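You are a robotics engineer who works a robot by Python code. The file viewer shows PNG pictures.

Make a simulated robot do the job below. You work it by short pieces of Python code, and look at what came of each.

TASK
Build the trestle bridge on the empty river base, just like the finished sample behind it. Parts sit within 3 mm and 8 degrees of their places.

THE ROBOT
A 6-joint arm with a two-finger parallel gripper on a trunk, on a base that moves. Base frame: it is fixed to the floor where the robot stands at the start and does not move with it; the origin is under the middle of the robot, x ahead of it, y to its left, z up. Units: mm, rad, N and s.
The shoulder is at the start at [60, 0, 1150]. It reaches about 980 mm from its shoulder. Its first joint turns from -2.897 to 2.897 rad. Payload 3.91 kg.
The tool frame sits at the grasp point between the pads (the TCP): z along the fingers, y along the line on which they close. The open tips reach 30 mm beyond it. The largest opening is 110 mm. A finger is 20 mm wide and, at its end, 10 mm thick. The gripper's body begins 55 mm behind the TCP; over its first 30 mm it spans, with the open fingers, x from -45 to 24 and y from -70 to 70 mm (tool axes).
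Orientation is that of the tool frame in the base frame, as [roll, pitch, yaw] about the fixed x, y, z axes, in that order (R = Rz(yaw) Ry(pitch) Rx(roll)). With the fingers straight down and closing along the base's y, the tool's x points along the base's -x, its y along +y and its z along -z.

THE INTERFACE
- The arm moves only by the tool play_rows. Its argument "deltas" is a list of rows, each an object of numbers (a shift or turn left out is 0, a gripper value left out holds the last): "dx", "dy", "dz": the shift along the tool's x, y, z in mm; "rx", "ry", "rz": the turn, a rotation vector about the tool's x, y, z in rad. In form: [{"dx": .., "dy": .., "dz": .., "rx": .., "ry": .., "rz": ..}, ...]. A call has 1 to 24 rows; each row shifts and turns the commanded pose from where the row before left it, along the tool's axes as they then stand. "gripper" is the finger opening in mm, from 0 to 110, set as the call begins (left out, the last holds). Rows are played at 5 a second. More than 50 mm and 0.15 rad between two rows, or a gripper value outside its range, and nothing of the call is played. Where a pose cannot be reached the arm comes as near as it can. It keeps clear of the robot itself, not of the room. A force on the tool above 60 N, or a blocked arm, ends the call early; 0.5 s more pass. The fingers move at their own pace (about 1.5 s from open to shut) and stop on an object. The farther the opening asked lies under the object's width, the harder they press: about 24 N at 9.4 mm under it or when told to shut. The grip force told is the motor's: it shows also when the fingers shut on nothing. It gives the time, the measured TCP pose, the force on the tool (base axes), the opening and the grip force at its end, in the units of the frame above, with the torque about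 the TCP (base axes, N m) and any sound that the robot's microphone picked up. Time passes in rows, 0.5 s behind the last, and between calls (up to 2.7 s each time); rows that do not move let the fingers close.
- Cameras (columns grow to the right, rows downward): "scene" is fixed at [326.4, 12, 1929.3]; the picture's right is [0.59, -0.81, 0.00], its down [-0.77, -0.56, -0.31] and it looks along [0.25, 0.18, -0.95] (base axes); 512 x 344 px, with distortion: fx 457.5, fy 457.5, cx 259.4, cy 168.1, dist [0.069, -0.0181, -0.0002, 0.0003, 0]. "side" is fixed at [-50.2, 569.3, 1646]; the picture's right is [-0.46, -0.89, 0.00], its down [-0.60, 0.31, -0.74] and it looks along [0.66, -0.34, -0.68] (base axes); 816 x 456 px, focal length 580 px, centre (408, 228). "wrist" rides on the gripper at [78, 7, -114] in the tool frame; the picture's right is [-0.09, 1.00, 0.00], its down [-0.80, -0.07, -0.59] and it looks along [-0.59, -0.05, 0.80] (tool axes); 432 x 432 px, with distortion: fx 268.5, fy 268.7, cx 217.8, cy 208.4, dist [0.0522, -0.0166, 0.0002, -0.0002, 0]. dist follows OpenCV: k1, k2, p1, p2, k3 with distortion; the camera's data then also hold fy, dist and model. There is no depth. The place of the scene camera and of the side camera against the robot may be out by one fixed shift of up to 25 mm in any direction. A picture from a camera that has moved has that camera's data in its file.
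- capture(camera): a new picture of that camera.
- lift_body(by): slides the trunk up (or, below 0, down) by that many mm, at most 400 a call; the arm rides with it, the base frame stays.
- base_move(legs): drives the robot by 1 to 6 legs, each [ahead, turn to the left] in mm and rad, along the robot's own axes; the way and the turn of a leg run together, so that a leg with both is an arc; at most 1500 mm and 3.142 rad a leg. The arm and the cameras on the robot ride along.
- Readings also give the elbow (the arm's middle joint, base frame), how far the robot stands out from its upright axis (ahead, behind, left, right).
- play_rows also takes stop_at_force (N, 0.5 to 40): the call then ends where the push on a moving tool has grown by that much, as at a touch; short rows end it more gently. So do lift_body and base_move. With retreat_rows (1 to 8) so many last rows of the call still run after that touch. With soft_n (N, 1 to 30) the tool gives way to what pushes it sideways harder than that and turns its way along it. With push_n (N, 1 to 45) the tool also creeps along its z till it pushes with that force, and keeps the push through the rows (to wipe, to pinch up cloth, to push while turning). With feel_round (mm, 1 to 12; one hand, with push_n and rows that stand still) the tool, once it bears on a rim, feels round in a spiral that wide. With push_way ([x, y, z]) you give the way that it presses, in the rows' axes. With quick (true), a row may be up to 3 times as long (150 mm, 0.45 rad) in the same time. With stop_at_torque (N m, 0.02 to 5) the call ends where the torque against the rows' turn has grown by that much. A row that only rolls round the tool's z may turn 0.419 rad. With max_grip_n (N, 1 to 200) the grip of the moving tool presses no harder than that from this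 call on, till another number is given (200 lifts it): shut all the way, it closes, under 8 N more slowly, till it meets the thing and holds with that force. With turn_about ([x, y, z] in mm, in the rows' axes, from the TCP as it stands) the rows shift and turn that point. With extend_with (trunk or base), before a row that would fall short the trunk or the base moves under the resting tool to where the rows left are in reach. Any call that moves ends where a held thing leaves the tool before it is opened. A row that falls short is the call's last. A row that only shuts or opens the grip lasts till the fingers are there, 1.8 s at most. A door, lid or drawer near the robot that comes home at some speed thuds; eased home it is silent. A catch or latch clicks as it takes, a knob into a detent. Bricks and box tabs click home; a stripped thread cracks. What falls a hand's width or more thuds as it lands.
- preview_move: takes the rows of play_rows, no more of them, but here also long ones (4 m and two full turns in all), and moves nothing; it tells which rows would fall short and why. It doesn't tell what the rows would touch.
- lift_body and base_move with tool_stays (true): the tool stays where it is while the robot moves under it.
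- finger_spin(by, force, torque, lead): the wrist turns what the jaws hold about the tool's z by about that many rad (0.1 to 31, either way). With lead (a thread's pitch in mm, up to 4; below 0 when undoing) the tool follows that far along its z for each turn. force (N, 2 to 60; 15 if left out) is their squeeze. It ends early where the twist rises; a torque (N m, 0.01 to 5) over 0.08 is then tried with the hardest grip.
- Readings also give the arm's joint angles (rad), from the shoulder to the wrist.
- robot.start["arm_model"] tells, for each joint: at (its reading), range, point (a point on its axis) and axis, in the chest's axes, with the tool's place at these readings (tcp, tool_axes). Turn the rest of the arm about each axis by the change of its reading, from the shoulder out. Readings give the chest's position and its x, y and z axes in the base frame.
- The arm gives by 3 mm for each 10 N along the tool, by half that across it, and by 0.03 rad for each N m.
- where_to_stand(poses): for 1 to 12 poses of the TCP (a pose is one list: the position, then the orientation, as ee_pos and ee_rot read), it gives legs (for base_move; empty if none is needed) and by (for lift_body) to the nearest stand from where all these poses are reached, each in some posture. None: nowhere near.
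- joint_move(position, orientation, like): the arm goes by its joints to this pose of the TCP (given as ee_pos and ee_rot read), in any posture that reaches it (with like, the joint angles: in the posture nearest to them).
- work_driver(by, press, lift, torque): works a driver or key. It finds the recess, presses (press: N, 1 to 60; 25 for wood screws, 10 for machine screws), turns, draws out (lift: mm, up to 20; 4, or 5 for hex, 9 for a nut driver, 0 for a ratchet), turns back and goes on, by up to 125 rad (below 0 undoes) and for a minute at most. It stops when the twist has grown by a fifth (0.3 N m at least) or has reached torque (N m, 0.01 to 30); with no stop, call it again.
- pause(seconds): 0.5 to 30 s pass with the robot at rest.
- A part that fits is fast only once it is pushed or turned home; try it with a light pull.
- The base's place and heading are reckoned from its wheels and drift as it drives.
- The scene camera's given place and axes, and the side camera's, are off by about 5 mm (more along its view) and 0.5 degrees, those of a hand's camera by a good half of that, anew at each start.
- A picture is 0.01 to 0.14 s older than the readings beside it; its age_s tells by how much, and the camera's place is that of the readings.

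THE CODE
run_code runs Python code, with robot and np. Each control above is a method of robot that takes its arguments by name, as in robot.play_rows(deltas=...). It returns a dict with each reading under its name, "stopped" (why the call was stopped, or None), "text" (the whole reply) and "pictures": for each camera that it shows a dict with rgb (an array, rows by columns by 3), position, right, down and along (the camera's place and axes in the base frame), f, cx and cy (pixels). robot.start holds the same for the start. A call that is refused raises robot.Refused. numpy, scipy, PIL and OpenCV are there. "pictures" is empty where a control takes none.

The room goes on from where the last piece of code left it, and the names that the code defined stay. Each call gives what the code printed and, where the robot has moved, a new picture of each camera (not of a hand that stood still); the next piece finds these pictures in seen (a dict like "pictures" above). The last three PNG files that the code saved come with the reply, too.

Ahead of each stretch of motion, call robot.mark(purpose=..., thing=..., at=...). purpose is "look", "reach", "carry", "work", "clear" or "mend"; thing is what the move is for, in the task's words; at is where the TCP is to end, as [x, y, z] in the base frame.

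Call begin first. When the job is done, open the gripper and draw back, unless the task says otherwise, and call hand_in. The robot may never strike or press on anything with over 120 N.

Request:
begin()

```text
The code runs in /workdir/runs/start0.
clock: 0.0
ee_pos: [467.0, -95.4, 1154.7]
ee_rot: [3.141, 0.002, -3.141]
wrist_force: [-0.3, -0.1, 0.0]
wrist_torque: [-0.01, 0.02, 0.02]
opening: 109.9
grasp_force: 0.0
joint angles: [0.232, 0.14, 0.0, 2.039, 0.0, 0.963, -0.232]
elbow: [149.4, -20.2, 1542.6]
trunk travel left (down, up): [-575.0, 35.0]
robot x, y, heading: [-1.8, 0.1, 0.001]
stands out: [519.0, 260.0, 263.0, 263.0]
chest position: [0.5, 0.3, 1149.9]
chest axes: [[1.0, 0.0, -0.0001], [0.0, 1.0, 0.0], [0.0001, 0.0, 1.0]]
at 0 s; pictures: scene, wrist, side
```

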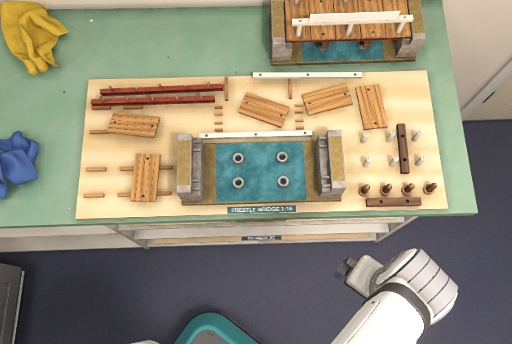

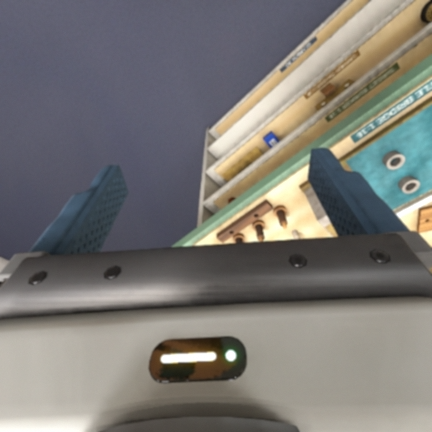

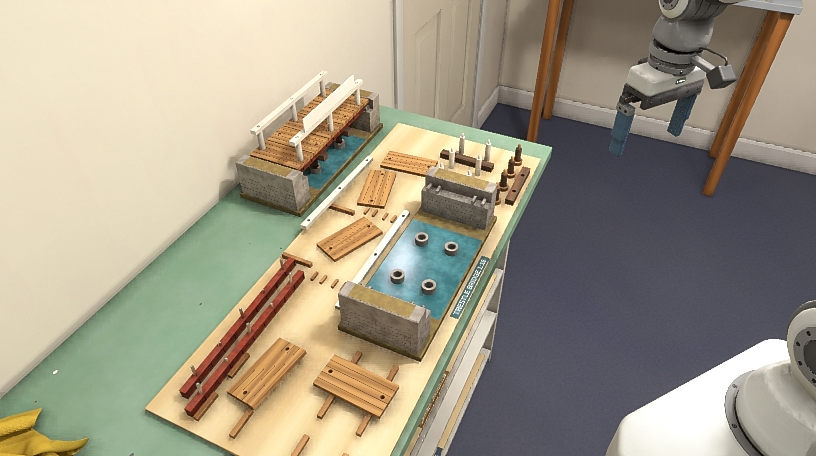

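```python
from PIL import Image
import cv2, os
print(os.getcwd())
st=robot.start
print(st.keys())
for k,v in st['pictures'].items():
    print(k,{a:(b if a!='rgb' else b.shape) for a,b in v.items()})
print(st['arm_model'])
def crop(p,box,s,name):
    im=Image.fromarray(p['rgb'] if isinstance(p,dict) else p).crop(box)
    im=im.resize((int(im.width*s),int(im.height*s)),Image.LANCZOS); im.save(name)
P0=st['pictures']
crop(P0['scene'],(60,0,480,240),4,'a.png')
crop(P0['side'],(220,50,560,300),5,'b.png')
crop(P0['side'],(140,220,500,456),5,'c.png')
```

```text
/workdir/runs/start0
dict_keys(['stopped', 'text', 'clock', 'ee_pos', 'ee_rot', 'wrist_force', 'wrist_torque', 'opening', 'grasp_force', 'joint angles', 'elbow', 'trunk travel left (down, up)', 'robot x, y, heading', 'stands out', 'chest position', 'chest axes', 'pictures', 'arm_model'])
scene {'position': array([ 326.4,   12. , 1929.3]), 'right': array([ 0.5872, -0.8095,  0.    ]), 'down': array([-0.7696, -0.5583, -0.3098]), 'along': array([ 0.2507,  0.1819, -0.9508]), 'f': 457.5, 'cx': 259.4, 'cy': 168.1, 'fy': 457.5, 'dist': array([ 0.069 , -0.0181, -0.0002,  0.0003,  0.    ]), 'model': 'radial', 'age_s': 0.119, 'rgb': (344, 512, 3)}
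wrist {'position': array([ 389.6,  -88.3, 1269.7]), 'right': array([8.730e-02, 9.962e-01, 7.000e-04]), 'down': array([ 0.8004, -0.0705,  0.5954]), 'along': array([ 0.5931, -0.0513, -0.8035]), 'f': 268.5, 'cx': 217.8, 'cy': 208.4, 'fy': 268.7, 'dist': array([ 0.0522, -0.0166,  0.0002, -0.0002,  0.    ]), 'model': 'radial', 'age_s': 0.037, 'rgb': (432, 432, 3)}
side {'position': array([ -50.2,  569.3, 1646. ]), 'right': array([-0.4561, -0.8899,  0.    ]), 'down': array([-0.6018,  0.3085, -0.7366]), 'along': array([ 0.6556, -0.336 , -0.6763]), 'f': 579.6, 'cx': 408.0, 'cy': 228.0, 'age_s': 0.085, 'rgb': (456, 816, 3)}
{'at': [0.23143, 0.13963, 0.0, 2.03854, 0.0, 0.96342, -0.23143], 'range': [[-2.86234, 2.86234], [-1.46608, 2.05949], [0.0, 0.0], [0.03491, 2.56563], [-2.86234, 2.86234], [-2.00713, 2.00713], [-3.00197, 3.00197]], 'point': [[59.9, 0.0, -159.8], [59.9, 0.0, 0.2], [76.1, -3.9, 119.0], [150.5, -21.4, 391.0], [266.1, -48.6, 354.5], [467.2, -96.0, 210.9], [467.2, -96.0, 140.9]], 'axis': [[0.0001, 0.0, -1.0], [0.2294, 0.9733, 0.0], [0.0, 0.0, 0.0], [0.2294, 0.9733, 0.0], [0.7993, -0.1884, -0.5706], [0.2294, 0.9733, 0.0], [0.0001, 0.0, -1.0]], 'slides': [False, False, False, False, False, False, False], 'tcp': [467.3, -96.0, 5.9], 'tool_axes': [[-1.0, -0.0001, -0.0001], [-0.0001, 1.0, 0.0], [0.0001, 0.0, -1.0]]}
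at 0 s; pictures: a.png, b.png, c.png
```

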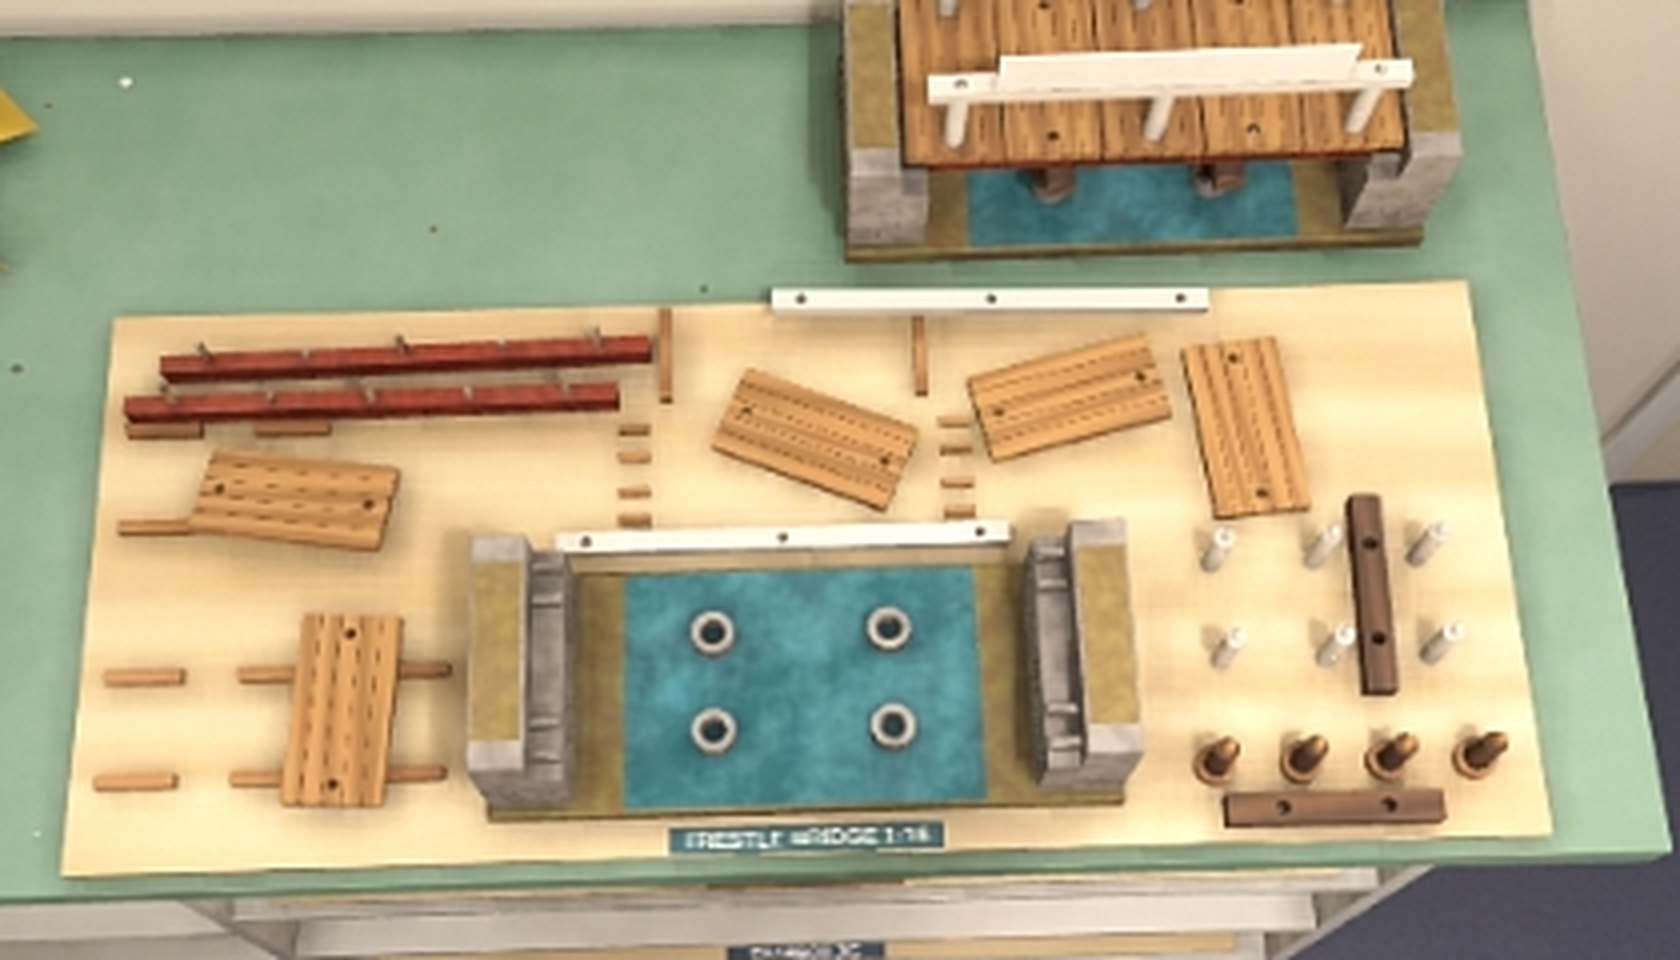

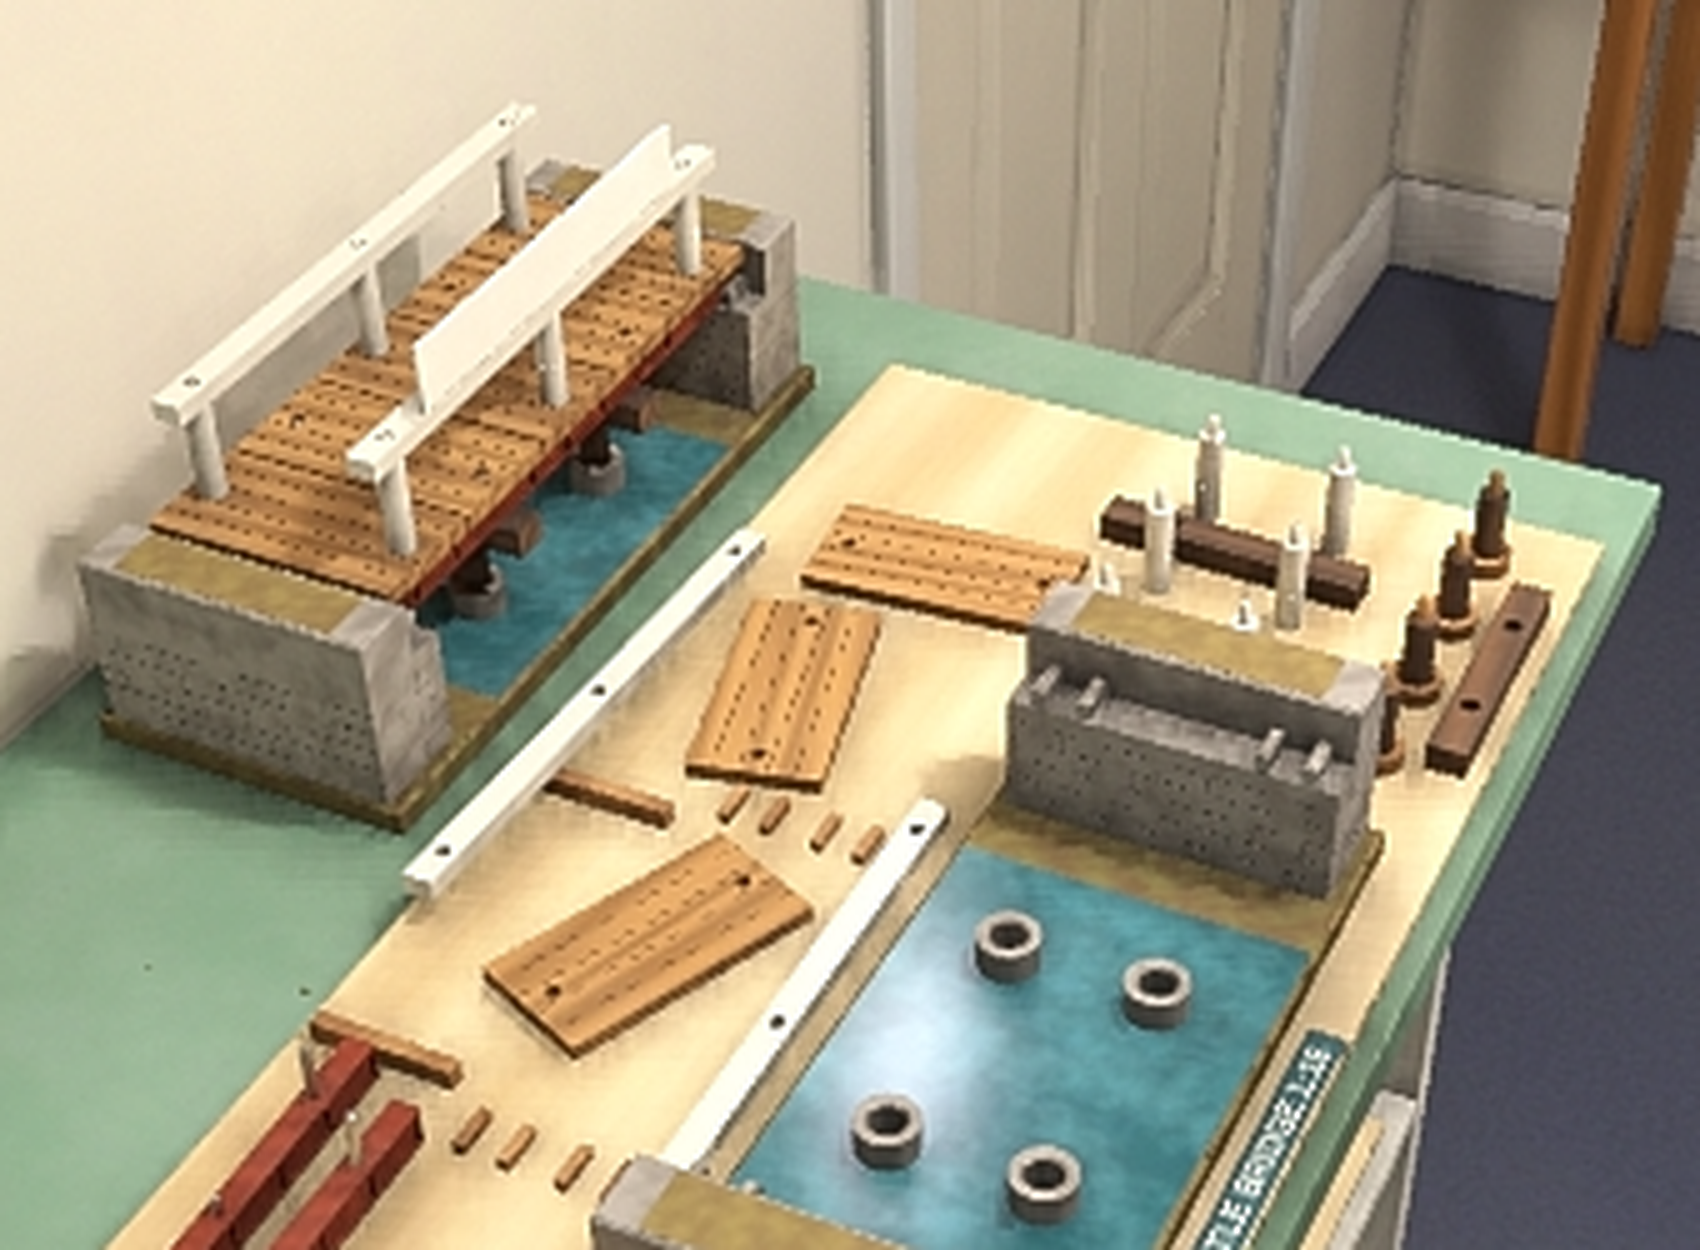

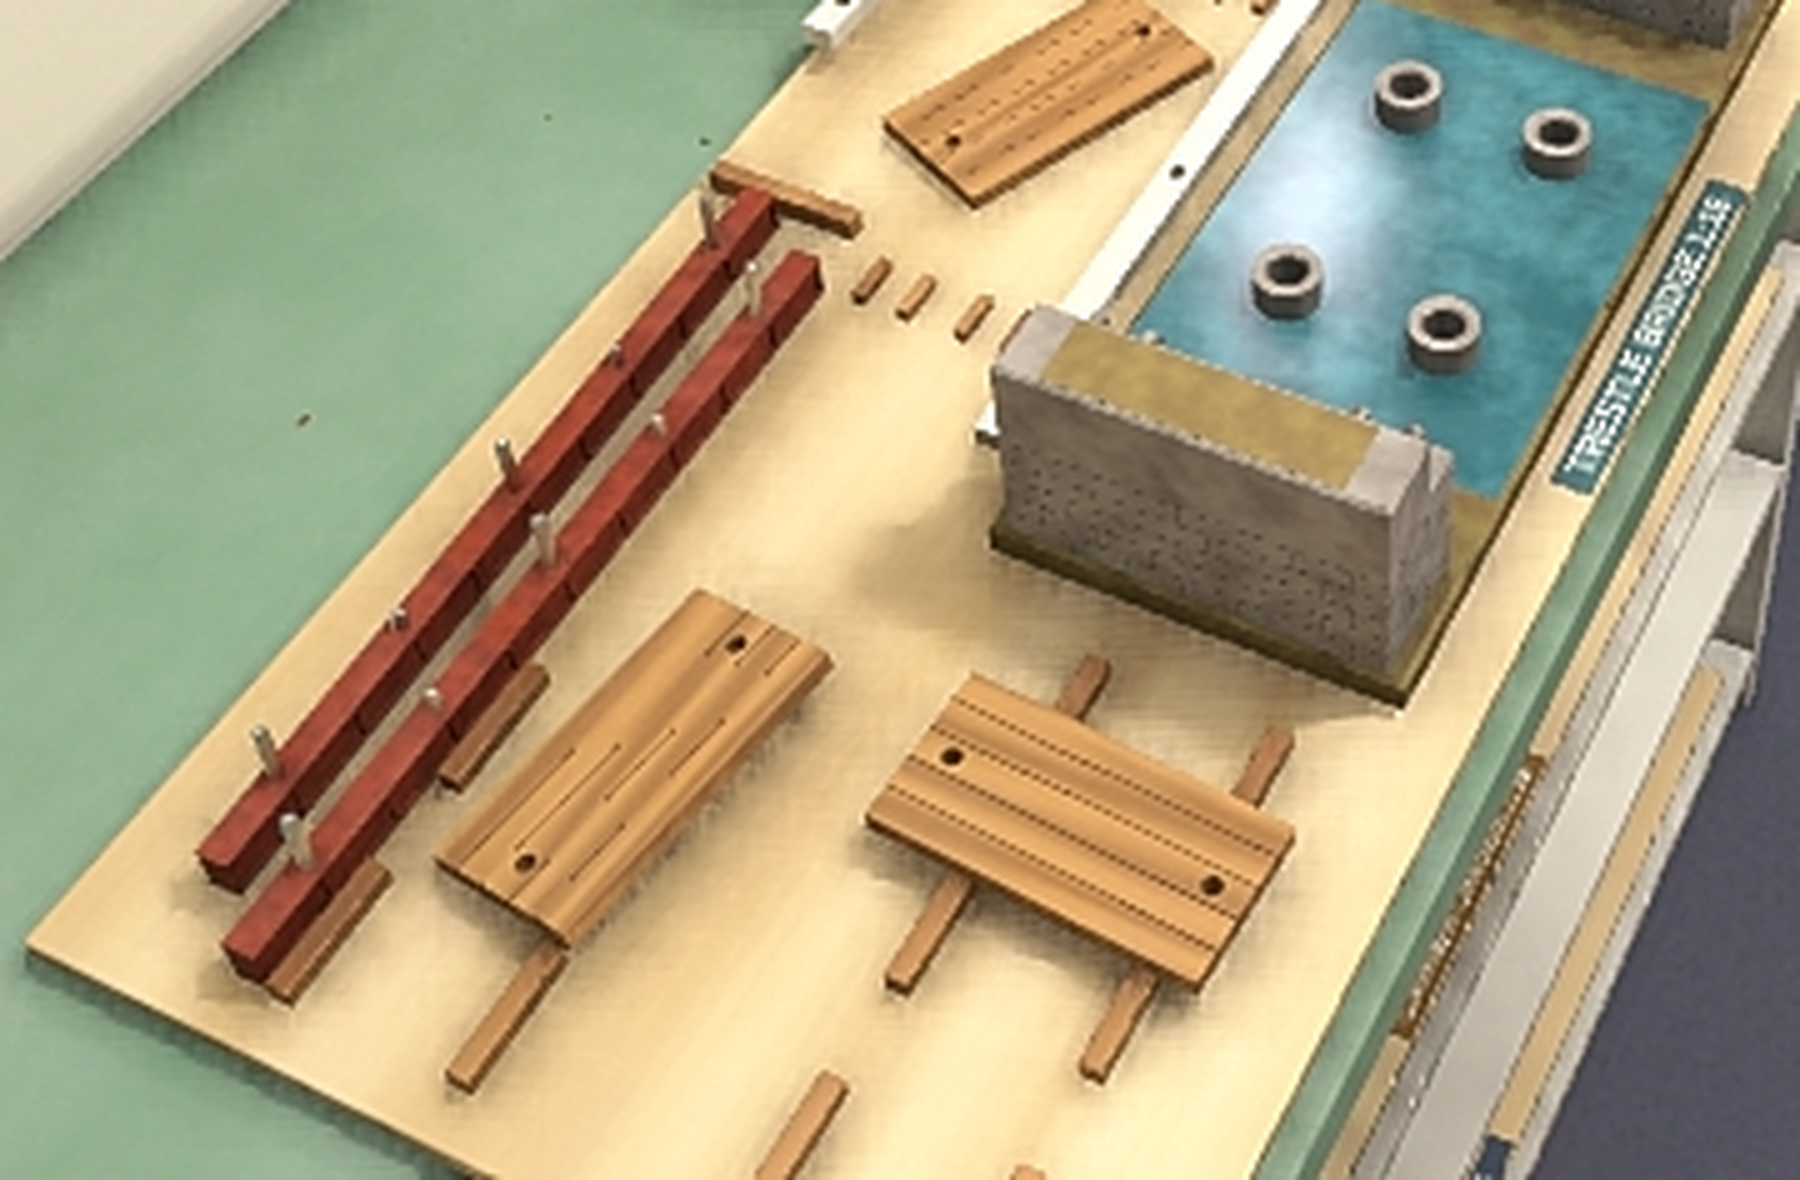

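```python
from scipy.spatial.transform import Rotation as Rot
from scipy.optimize import least_squares
np.set_printoptions(precision=2,suppress=True,linewidth=160)
def camR(p):
    M=np.array([p['right'],p['down'],p['along']],float)
    U,S,Vt=np.linalg.svd(M); return U@Vt
def Kd(p):
    K=np.array([[p['f'],0,p['cx']],[0,p.get('fy',p['f']),p['cy']],[0,0,1.]])
    return K,np.array(p.get('dist',np.zeros(5)),float)
def proj(p,X):
    X=np.atleast_2d(np.array(X,float)); K,d=Kd(p)
    Xc=(X-p['position'])@camR(p).T
    uv,_=cv2.projectPoints(Xc,np.zeros(3),np.zeros(3),K,d); return uv[:,0,:]
def ray(p,uv):
    K,d=Kd(p); n=cv2.undistortPoints(np.array(uv,float).reshape(-1,1,2),K,d)[:,0,:]
    v=np.c_[n,np.ones(len(n))]@camR(p); return v/np.linalg.norm(v,axis=1)[:,None]
def onz(p,uv,z):
    v=ray(p,uv); t=(z-p['position'][2])/v[:,2]; return p['position']+v*t[:,None]
def tri(obs):
    A=np.zeros((3,3));b=np.zeros(3)
    for p,uv in obs:
        v=ray(p,uv)[0];M=np.eye(3)-np.outer(v,v);A+=M;b+=M@p['position']
    X=np.linalg.solve(A,b)
    return X,[proj(p,X)[0]-np.array(uv) for p,uv in obs]
sa=lambda x,y:(60+x/4-.5,y/4-.5)
sb=lambda x,y:(220+x/5-.5,50+y/5-.5)
sc=lambda x,y:(140+x/5-.5,220+y/5-.5)
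C={'sockFL':(sa(713,633),sb(886,1120)),'sockFR':(sa(888,628),sb(1008,935)),'sockNL':(sa(714,731),sb(1044,1171)),'sockNR':(sa(892,724),sb(1157,983)),
'boardFL':(sa(114,318),sc(28,942)),'boardFR':(sa(1468,281),sb(893,366)),'boardNR':(sa(1552,833),sb(1604,543)),
'tableNR':(sa(1672,850),sb(1662,486)),
'railF_L':(sa(801,299),sb(443,850)),'railF_M':(sa(991,299),sb(598,690)),'railF_R':(sa(1181,298),sb(735,550)),
'railN_M':(sa(783,538),sb(777,1022)),'railN_R':(sa(980,531),sb(917,829)),
'pl1a':(sa(350,633),sc(952,756)),'pl1b':(sa(333,785),sc(1212,885)),
'pl2a':(sa(219,488),sc(525,862)),'pl2b':(sa(368,504),sc(737,643)),
'pl3a':(sa(746,411),sb(553,990)),'pl3b':(sa(884,460),sb(743,881)),
'pl4a':(sa(997,412),sb(758,753)),'pl4b':(sa(1141,377),sb(812,622)),
'pl5a':(sa(1233,358),sb(849,542)),'pl5b':(sa(1263,493),sb(1045,581)),
'cap1a':(sa(1284,807),sb(1470,705)),'cap1b':(sa(1389,804),sb(1514,625)),
'pile4top':(sa(1501,738),sb(1497,474)),'pile3top':(sa(1411,740),sb(1461,535)),'pile2top':(sa(1321,742),sb(1426,598)),
'postFR':(sa(1441,528),sb(1214,418)),'postNR':(sa(1457,628),sb(1344,450)),'postFM':(sa(1333,530),sb(1160,491)),'postNM':(sa(1346,632),sb(1296,526)),
'strF1':(sa(201,344),sc(260,730)),'strF3':(sa(400,338),sc(502,443)),'strF5':(sa(595,330),sc(706,195)),
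'smpRailL':(sa(961,84),sb(385,436)),'smpRailR':(sa(1381,69),sb(683,162)),'smpH2':(sa(1053,135),sb(481,470)),'smpH4':(sa(1253,129),sb(624,331)),
'abL_NL':(sa(468,768),sc(1390,516)),'abL_FL':(sa(473,537),sc(992,366)),'abR_NL':(sa(1088,754),sb(1364,714)),
}
T={}
for k,(a,b) in C.items():
    X,e=tri([(P0['scene'],a),(P0['side'],b)]);T[k]=X;print(k,X,e)
```

```text
sockFL [589.35 266.84 888.46] [array([0.12, 1.12]), array([-1.34, -0.72])]
sockFR [653.6  183.28 889.13] [array([0.11, 1.12]), array([-1.26, -0.67])]
sockNL [540.2  229.31 890.76] [array([0.08, 1.03]), array([-1.24, -0.64])]
sockNR [605.22 146.43 889.46] [array([0.1 , 1.32]), array([-1.5 , -0.76])]
boardFL [540.96 714.55 860.09] [array([0.51, 1.77]), array([-2.77, -1.43])]
boardFR [1084.24   19.69  853.02] [array([0.12, 1.49]), array([-1.31, -0.81])]
boardNR [ 788.68 -202.76  858.18] [array([0.08, 0.87]), array([-0.82, -0.36])]
tableNR [ 825.25 -266.19  847.6 ] [array([0.1 , 0.91]), array([-0.84, -0.35])]
railF_L [804.48 356.98 884.29] [array([0.24, 1.47]), array([-1.63, -0.98])]
railF_M [880.27 260.62 876.09] [array([0.18, 1.34]), array([-1.39, -0.85])]
railF_R [956.79 163.03 867.93] [array([0.16, 1.38]), array([-1.33, -0.82])]
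railN_M [669.93 273.56 869.27] [array([0.15, 1.2 ]), array([-1.39, -0.77])]
railN_R [745.6  176.56 868.78] [array([0.15, 1.41]), array([-1.51, -0.84])]
pl1a [462.11 446.08 878.76] [array([0.18, 1.52]), array([-2.1 , -1.15])]
pl1b [384.18 393.26 878.8 ] [array([0.08, 1.25]), array([-1.75, -0.94])]
pl2a [488.13 573.81 875.82] [array([0.31, 1.58]), array([-2.32, -1.26])]
pl2b [533.5  491.83 878.24] [array([0.27, 1.56]), array([-2.13, -1.18])]
pl3a [725.69 343.15 869.46] [array([0.23, 1.57]), array([-1.81, -1.05])]
pl3b [749.76 252.61 868.72] [array([0.19, 1.56]), array([-1.71, -0.98])]
pl4a [819.69 213.88 868.35] [array([0.17, 1.4 ]), array([-1.46, -0.86])]
pl4b [895.43 153.43 865.06] [array([0.16, 1.46]), array([-1.45, -0.86])]
pl5a [940.65 113.04 866.25] [array([0.14, 1.36]), array([-1.3 , -0.78])]
pl5b [871.27  48.14 867.48] [array([0.12, 1.22]), array([-1.19, -0.66])]
cap1a [704.43 -67.01 872.5 ] [array([0.08, 0.97]), array([-0.99, -0.45])]
cap1b [ 741.56 -115.64  873.16] [array([0.1 , 1.11]), array([-1.09, -0.5 ])]
pile4top [ 799.29 -142.49  908.79] [array([0.08, 0.82]), array([-0.77, -0.36])]
pile3top [ 768.56 -101.98  908.26] [array([0.07, 0.81]), array([-0.78, -0.37])]
pile2top [736.52 -61.36 909.58] [array([0.09, 0.99]), array([-0.98, -0.47])]
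postFR [890.38 -49.68 913.13] [array([0.08, 0.88]), array([-0.81, -0.44])]
postNR [841.36 -88.52 912.9 ] [array([0.07, 0.73]), array([-0.68, -0.34])]
postFM [852.52   0.98 912.44] [array([0.09, 0.93]), array([-0.88, -0.48])]
postNM [801.72 -38.03 912.79] [array([0.07, 0.76]), array([-0.73, -0.37])]
strF1 [550.98 632.8  901.89] [array([0.41, 1.57]), array([-2.31, -1.25])]
strF3 [627.34 537.57 901.6 ] [array([0.29, 1.31]), array([-1.73, -0.98])]
strF5 [702.48 442.01 905.48] [array([0.2 , 1.04]), array([-1.26, -0.74])]
smpRailL [ 921.33  324.97 1000.18] [array([0.28, 1.73]), array([-1.68, -1.14])]
smpRailR [1073.09  130.14  999.52] [array([0.16, 1.7 ]), array([-1.42, -0.99])]
smpH2 [959.27 276.48 945.84] [array([0.23, 1.65]), array([-1.59, -1.05])]
smpH4 [1035.25  179.03  944.9 ] [array([0.17, 1.51]), array([-1.34, -0.9 ])]
abL_NL [429.55 311.21 955.84] [array([0.11, 1.72]), array([-2.24, -1.18])]
abL_FL [537.59 394.92 957.06] [array([0.21, 1.43]), array([-1.83, -1.02])]
abR_NL [636.72  41.02 956.56] [array([0.09, 1.15]), array([-1.22, -0.59])]
at 0 s; pictures: none, as the robot has not moved
```

```python
O=np.mean([T[k] for k in('sockFL','sockFR','sockNL','sockNR')],0)
d=(T['railF_R']-T['railF_L'])[:2]; d2=(T['smpRailR']-T['smpRailL'])[:2]; d3=(T['boardFR']-T['boardFL'])[:2]; d4=(T['sockFR']+T['sockNR']-T['sockFL']-T['sockNL'])[:2]
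print([np.degrees(np.arctan2(a[1],a[0])) for a in(d,d2,d3,d4)])
th=np.radians(-52.0)
U=np.array([np.cos(th),np.sin(th),0]);V=np.array([-np.sin(th),np.cos(th),0]);Z=np.array([0,0,1.])
O=np.array([O[0],O[1],0])
def W(u,v,z): return O+u*U+v*V+z*Z
def L(X): X=np.array(X,float)-O; return np.stack([X@U,X@V,X@Z],-1)
for k in T: print(k,L(T[k]))
def rect(p,u0,u1,v0,v1,z,s,name=None,grid=20):
    us=np.arange(u0,u1,1/s);vs=np.arange(v1,v0,-1/s)
    uu,vv=np.meshgrid(us,vs)
    X=O+uu[...,None]*U+vv[...,None]*V+z*Z
    K,d=Kd(p);Xc=(X-p['position'])@camR(p).T
    x=Xc[...,0]/Xc[...,2];y=Xc[...,1]/Xc[...,2];r2=x*x+y*y
    f=1+d[0]*r2+d[1]*r2*r2+d[4]*r2**3
    xd=x*f+2*d[2]*x*y+d[3]*(r2+2*x*x);yd=y*f+d[2]*(r2+2*y*y)+2*d[3]*x*y
    mx=(K[0,0]*xd+K[0,2]).astype('f4');my=(K[1,1]*yd+K[1,2]).astype('f4')
    mx[(Xc[...,2]<=0)|(r2>2.5)]=-10
    im=cv2.remap(np.ascontiguousarray(p['rgb']),mx,my,cv2.INTER_CUBIC)
    if grid:
        for u in range(int(np.ceil(u0/grid))*grid,int(u1),grid):
            x=int(round((u-u0)*s));cv2.line(im,(x,0),(x,8),(255,0,0),1);cv2.putText(im,str(u),(x-10,20),0,.35,(255,0,0),1)
            for v in range(int(np.ceil(v0/grid))*grid,int(v1),grid):
                y=int(round((v1-v)*s));cv2.circle(im,(x,y),1,(0,0,255),-1)
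        for v in range(int(np.ceil(v0/grid))*grid,int(v1),grid):
            y=int(round((v1-v)*s));cv2.line(im,(0,y),(8,y),(255,0,0),1);cv2.putText(im,str(v),(10,y+4),0,.35,(255,0,0),1)
    if name: Image.fromarray(im).save(name)
    return im
rect(P0['scene'],-460,480,-140,380,868,2,'a.png',40)
rect(P0['side'],-460,480,-140,380,868,2,'b.png',40)
crop(P0['side'],(590,0,760,170),6,'c.png')
print(onz(P0['scene'],[(210,313),(175,343),(255,340)],300))
```

```text
[np.float64(-51.85765591567497), np.float64(-52.08362082220163), np.float64(-51.980014260165824), np.float64(-52.16688372689322)]
sockFL [-52.34  31.07 888.46]
sockFR [ 53.06  30.25 889.13]
sockNL [-53.03 -30.76 890.76]
sockNR [ 52.31 -30.56 889.46]
boardFL [-434.93  268.58  860.09]
boardFR [447.1  268.88 853.02]
boardNR [ 440.43 -100.97  858.18]
tableNR [ 512.92 -111.21  847.6 ]
railF_L [  9.08 256.09 884.29]
railF_M [131.67 256.49 876.09]
railF_R [255.68 256.7  867.93]
railN_M [ -8.03  98.71 869.27]
railN_R [114.99  98.61 868.78]
pl1a [-271.92   41.15  878.76]
pl1b [-278.28  -52.78  878.8 ]
pl2a [-356.56  140.29  875.82]
pl2b [-264.02  125.58  878.24]
pl3a [-28.53 185.49 869.46]
pl3b [ 57.63 148.71 868.72]
pl4a [131.2  179.97 868.35]
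pl4b [225.47 202.44 865.06]
pl5a [285.13 213.21 866.25]
pl5b [293.56 118.58 867.48]
cap1a [281.58 -83.79 872.5 ]
cap1b [342.76 -84.47 873.16]
pile4top [399.46 -55.51 908.79]
pile3top [348.62 -54.78 908.26]
pile2top [296.89 -55.02 909.58]
postFR [382.42  73.41 913.13]
postNR [382.83  10.87 912.9 ]
postFM [319.19  74.77 912.44]
postNM [318.65  10.72 912.79]
strF1 [-364.35  226.14  901.89]
strF3 [-242.29  227.68  901.6 ]
strF5 [-120.73  228.06  905.48]
smpRailL [ 106.24  328.46 1000.18]
smpRailR [353.2  328.1  999.52]
smpH2 [167.81 328.5  945.84]
smpH4 [291.37 328.38 944.9 ]
abL_NL [-185.69  -67.53  955.84]
abL_FL [-185.14   69.14  957.06]
abR_NL [154.77 -70.64 956.56]
[[242.06 156.77 300.  ]
 [101.58 192.85 300.  ]
 [263.01 -15.89 300.  ]]
at 0 s; pictures: a.png, b.png, c.png
```

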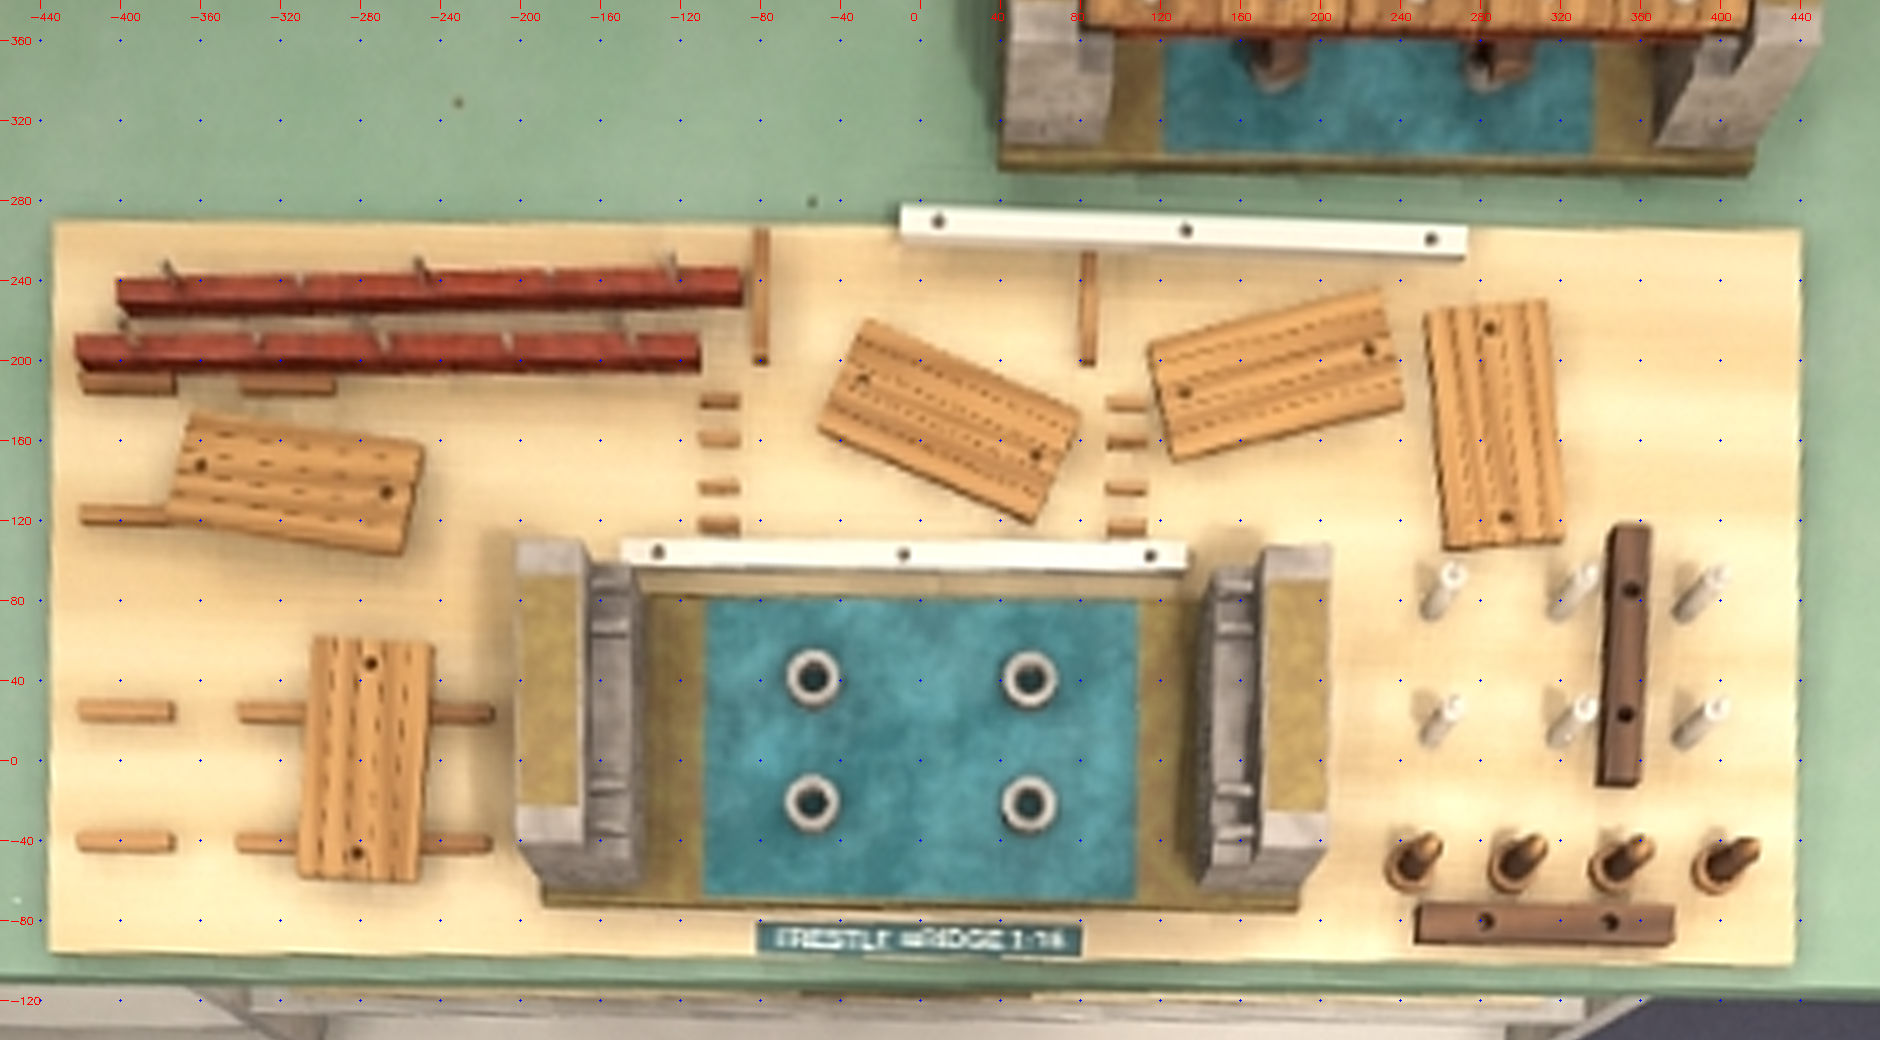

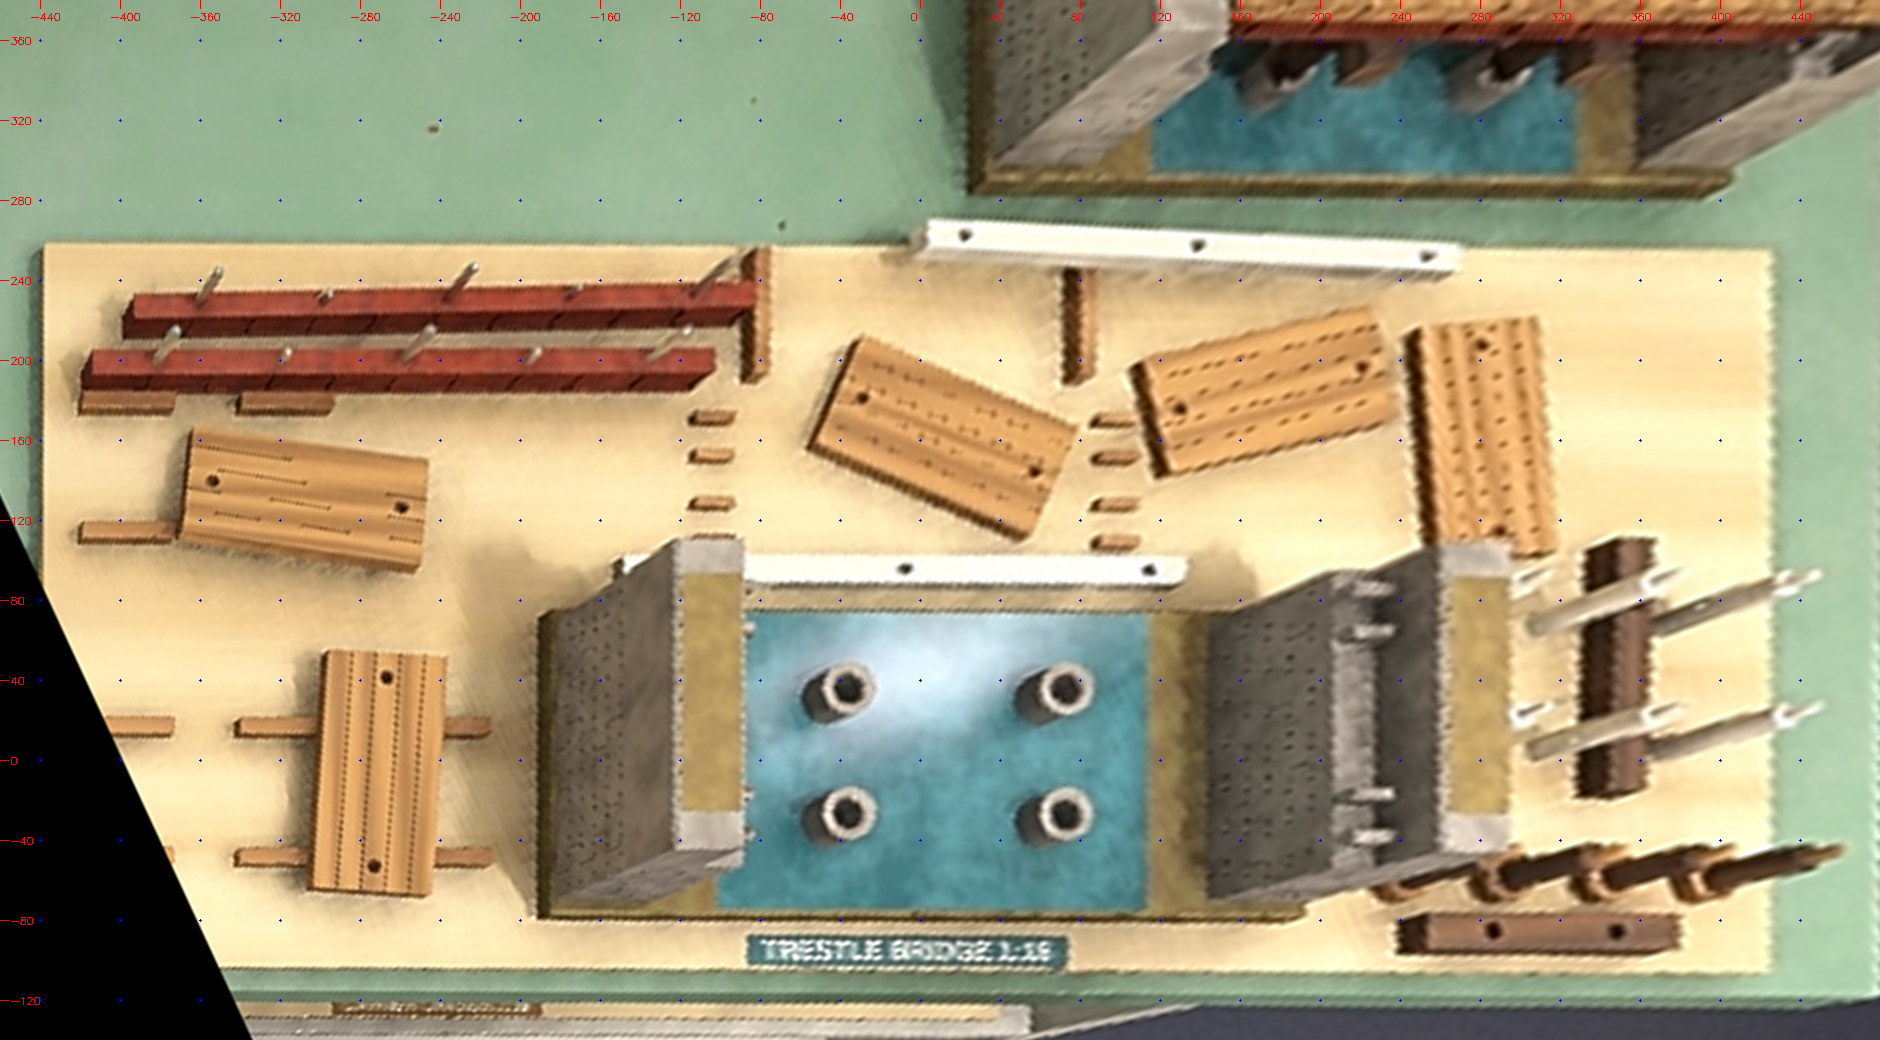

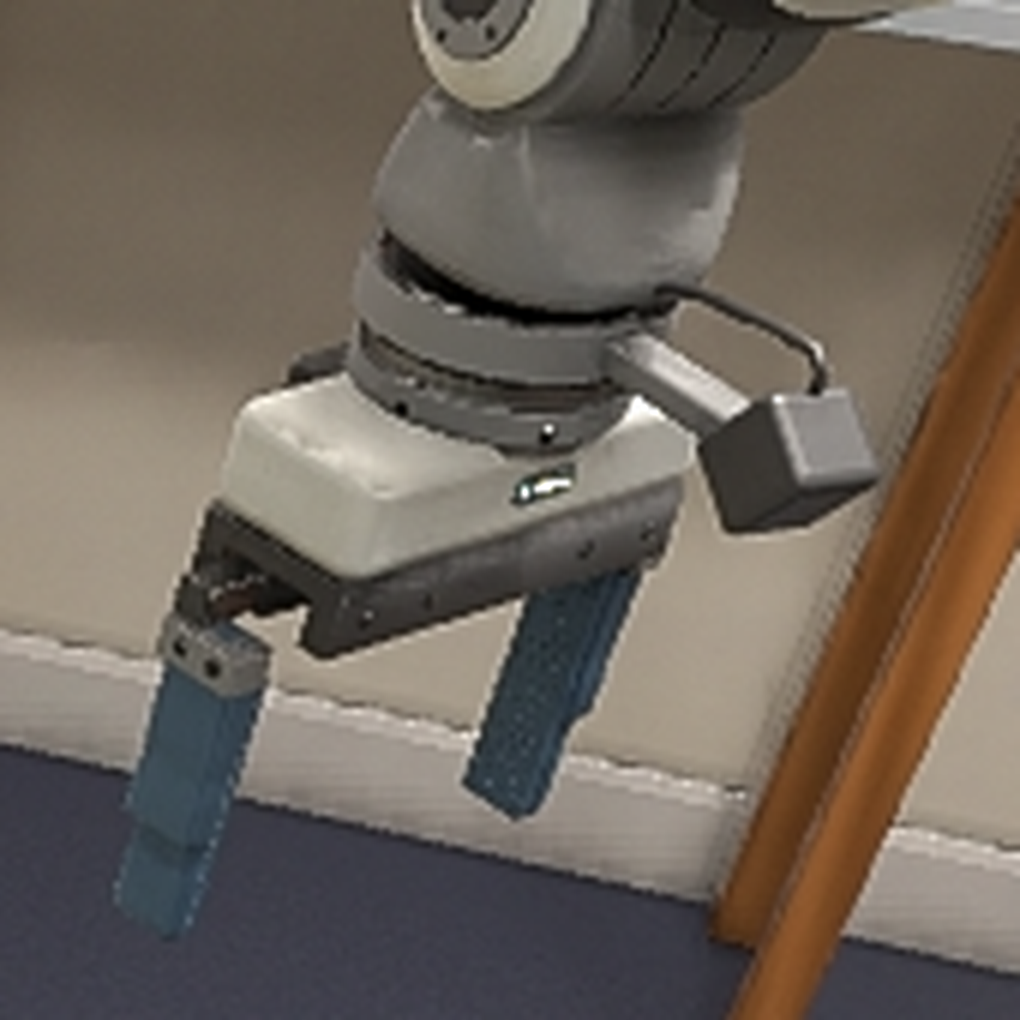

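```python
def Rm(rot): return Rot.from_euler('xyz',rot).as_matrix()
def overlay(p,segs,box,s,name,col=(255,0,0)):
    im=np.array(Image.fromarray(p['rgb']).crop(box).resize((int((box[2]-box[0])*s),int((box[3]-box[1])*s)),Image.LANCZOS))
    for sg in segs:
        c=col
        if isinstance(sg,tuple): sg,c=sg
        uv=(proj(p,sg)+.5-np.array(box[:2]))*s
        if len(uv)==1: cv2.drawMarker(im,tuple(int(a) for a in uv[0]),c,cv2.MARKER_CROSS,9,1)
        else: cv2.polylines(im,[np.round(uv*16).astype(np.int32)],False,c,1,cv2.LINE_AA,4)
    if name: Image.fromarray(im).save(name)
    return im
def boxsegs(x0,x1,y0,y1,z0,z1,f):
    S=[]
    for z in(z0,z1): S.append([f(x0,y0,z),f(x1,y0,z),f(x1,y1,z),f(x0,y1,z),f(x0,y0,z)])
    for x in(x0,x1):
        for y in(y0,y1): S.append([f(x,y,z0),f(x,y,z1)])
    return [np.concatenate([np.linspace(a,b,8) for a,b in zip(s[:-1],s[1:])]) for s in S]
R0=Rm(st['ee_rot']);p0=np.array(st['ee_pos'])
tf=lambda x,y,z:p0+R0@np.array([x,y,z])
segs=boxsegs(-10,10,55,65,0,30,tf)+boxsegs(-10,10,-65,-55,0,30,tf)+[(s,(0,255,0)) for s in boxsegs(-24,24,-55,55,-55,-85,tf)]
overlay(P0['side'],segs,(590,0,760,170),6,'a.png')
overlay(P0['wrist'],segs,(0,0,432,432),3,'b.png')
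overlay(P0['scene'],segs+[([np.array([x,y,z]) for x,y in[(260,-263),(260,263),(-260,263)]],(255,255,0)) for z in (100,300)],(0,190,512,344),3.5,'c.png')
```

```text
at 0 s; pictures: a.png, b.png, c.png
```

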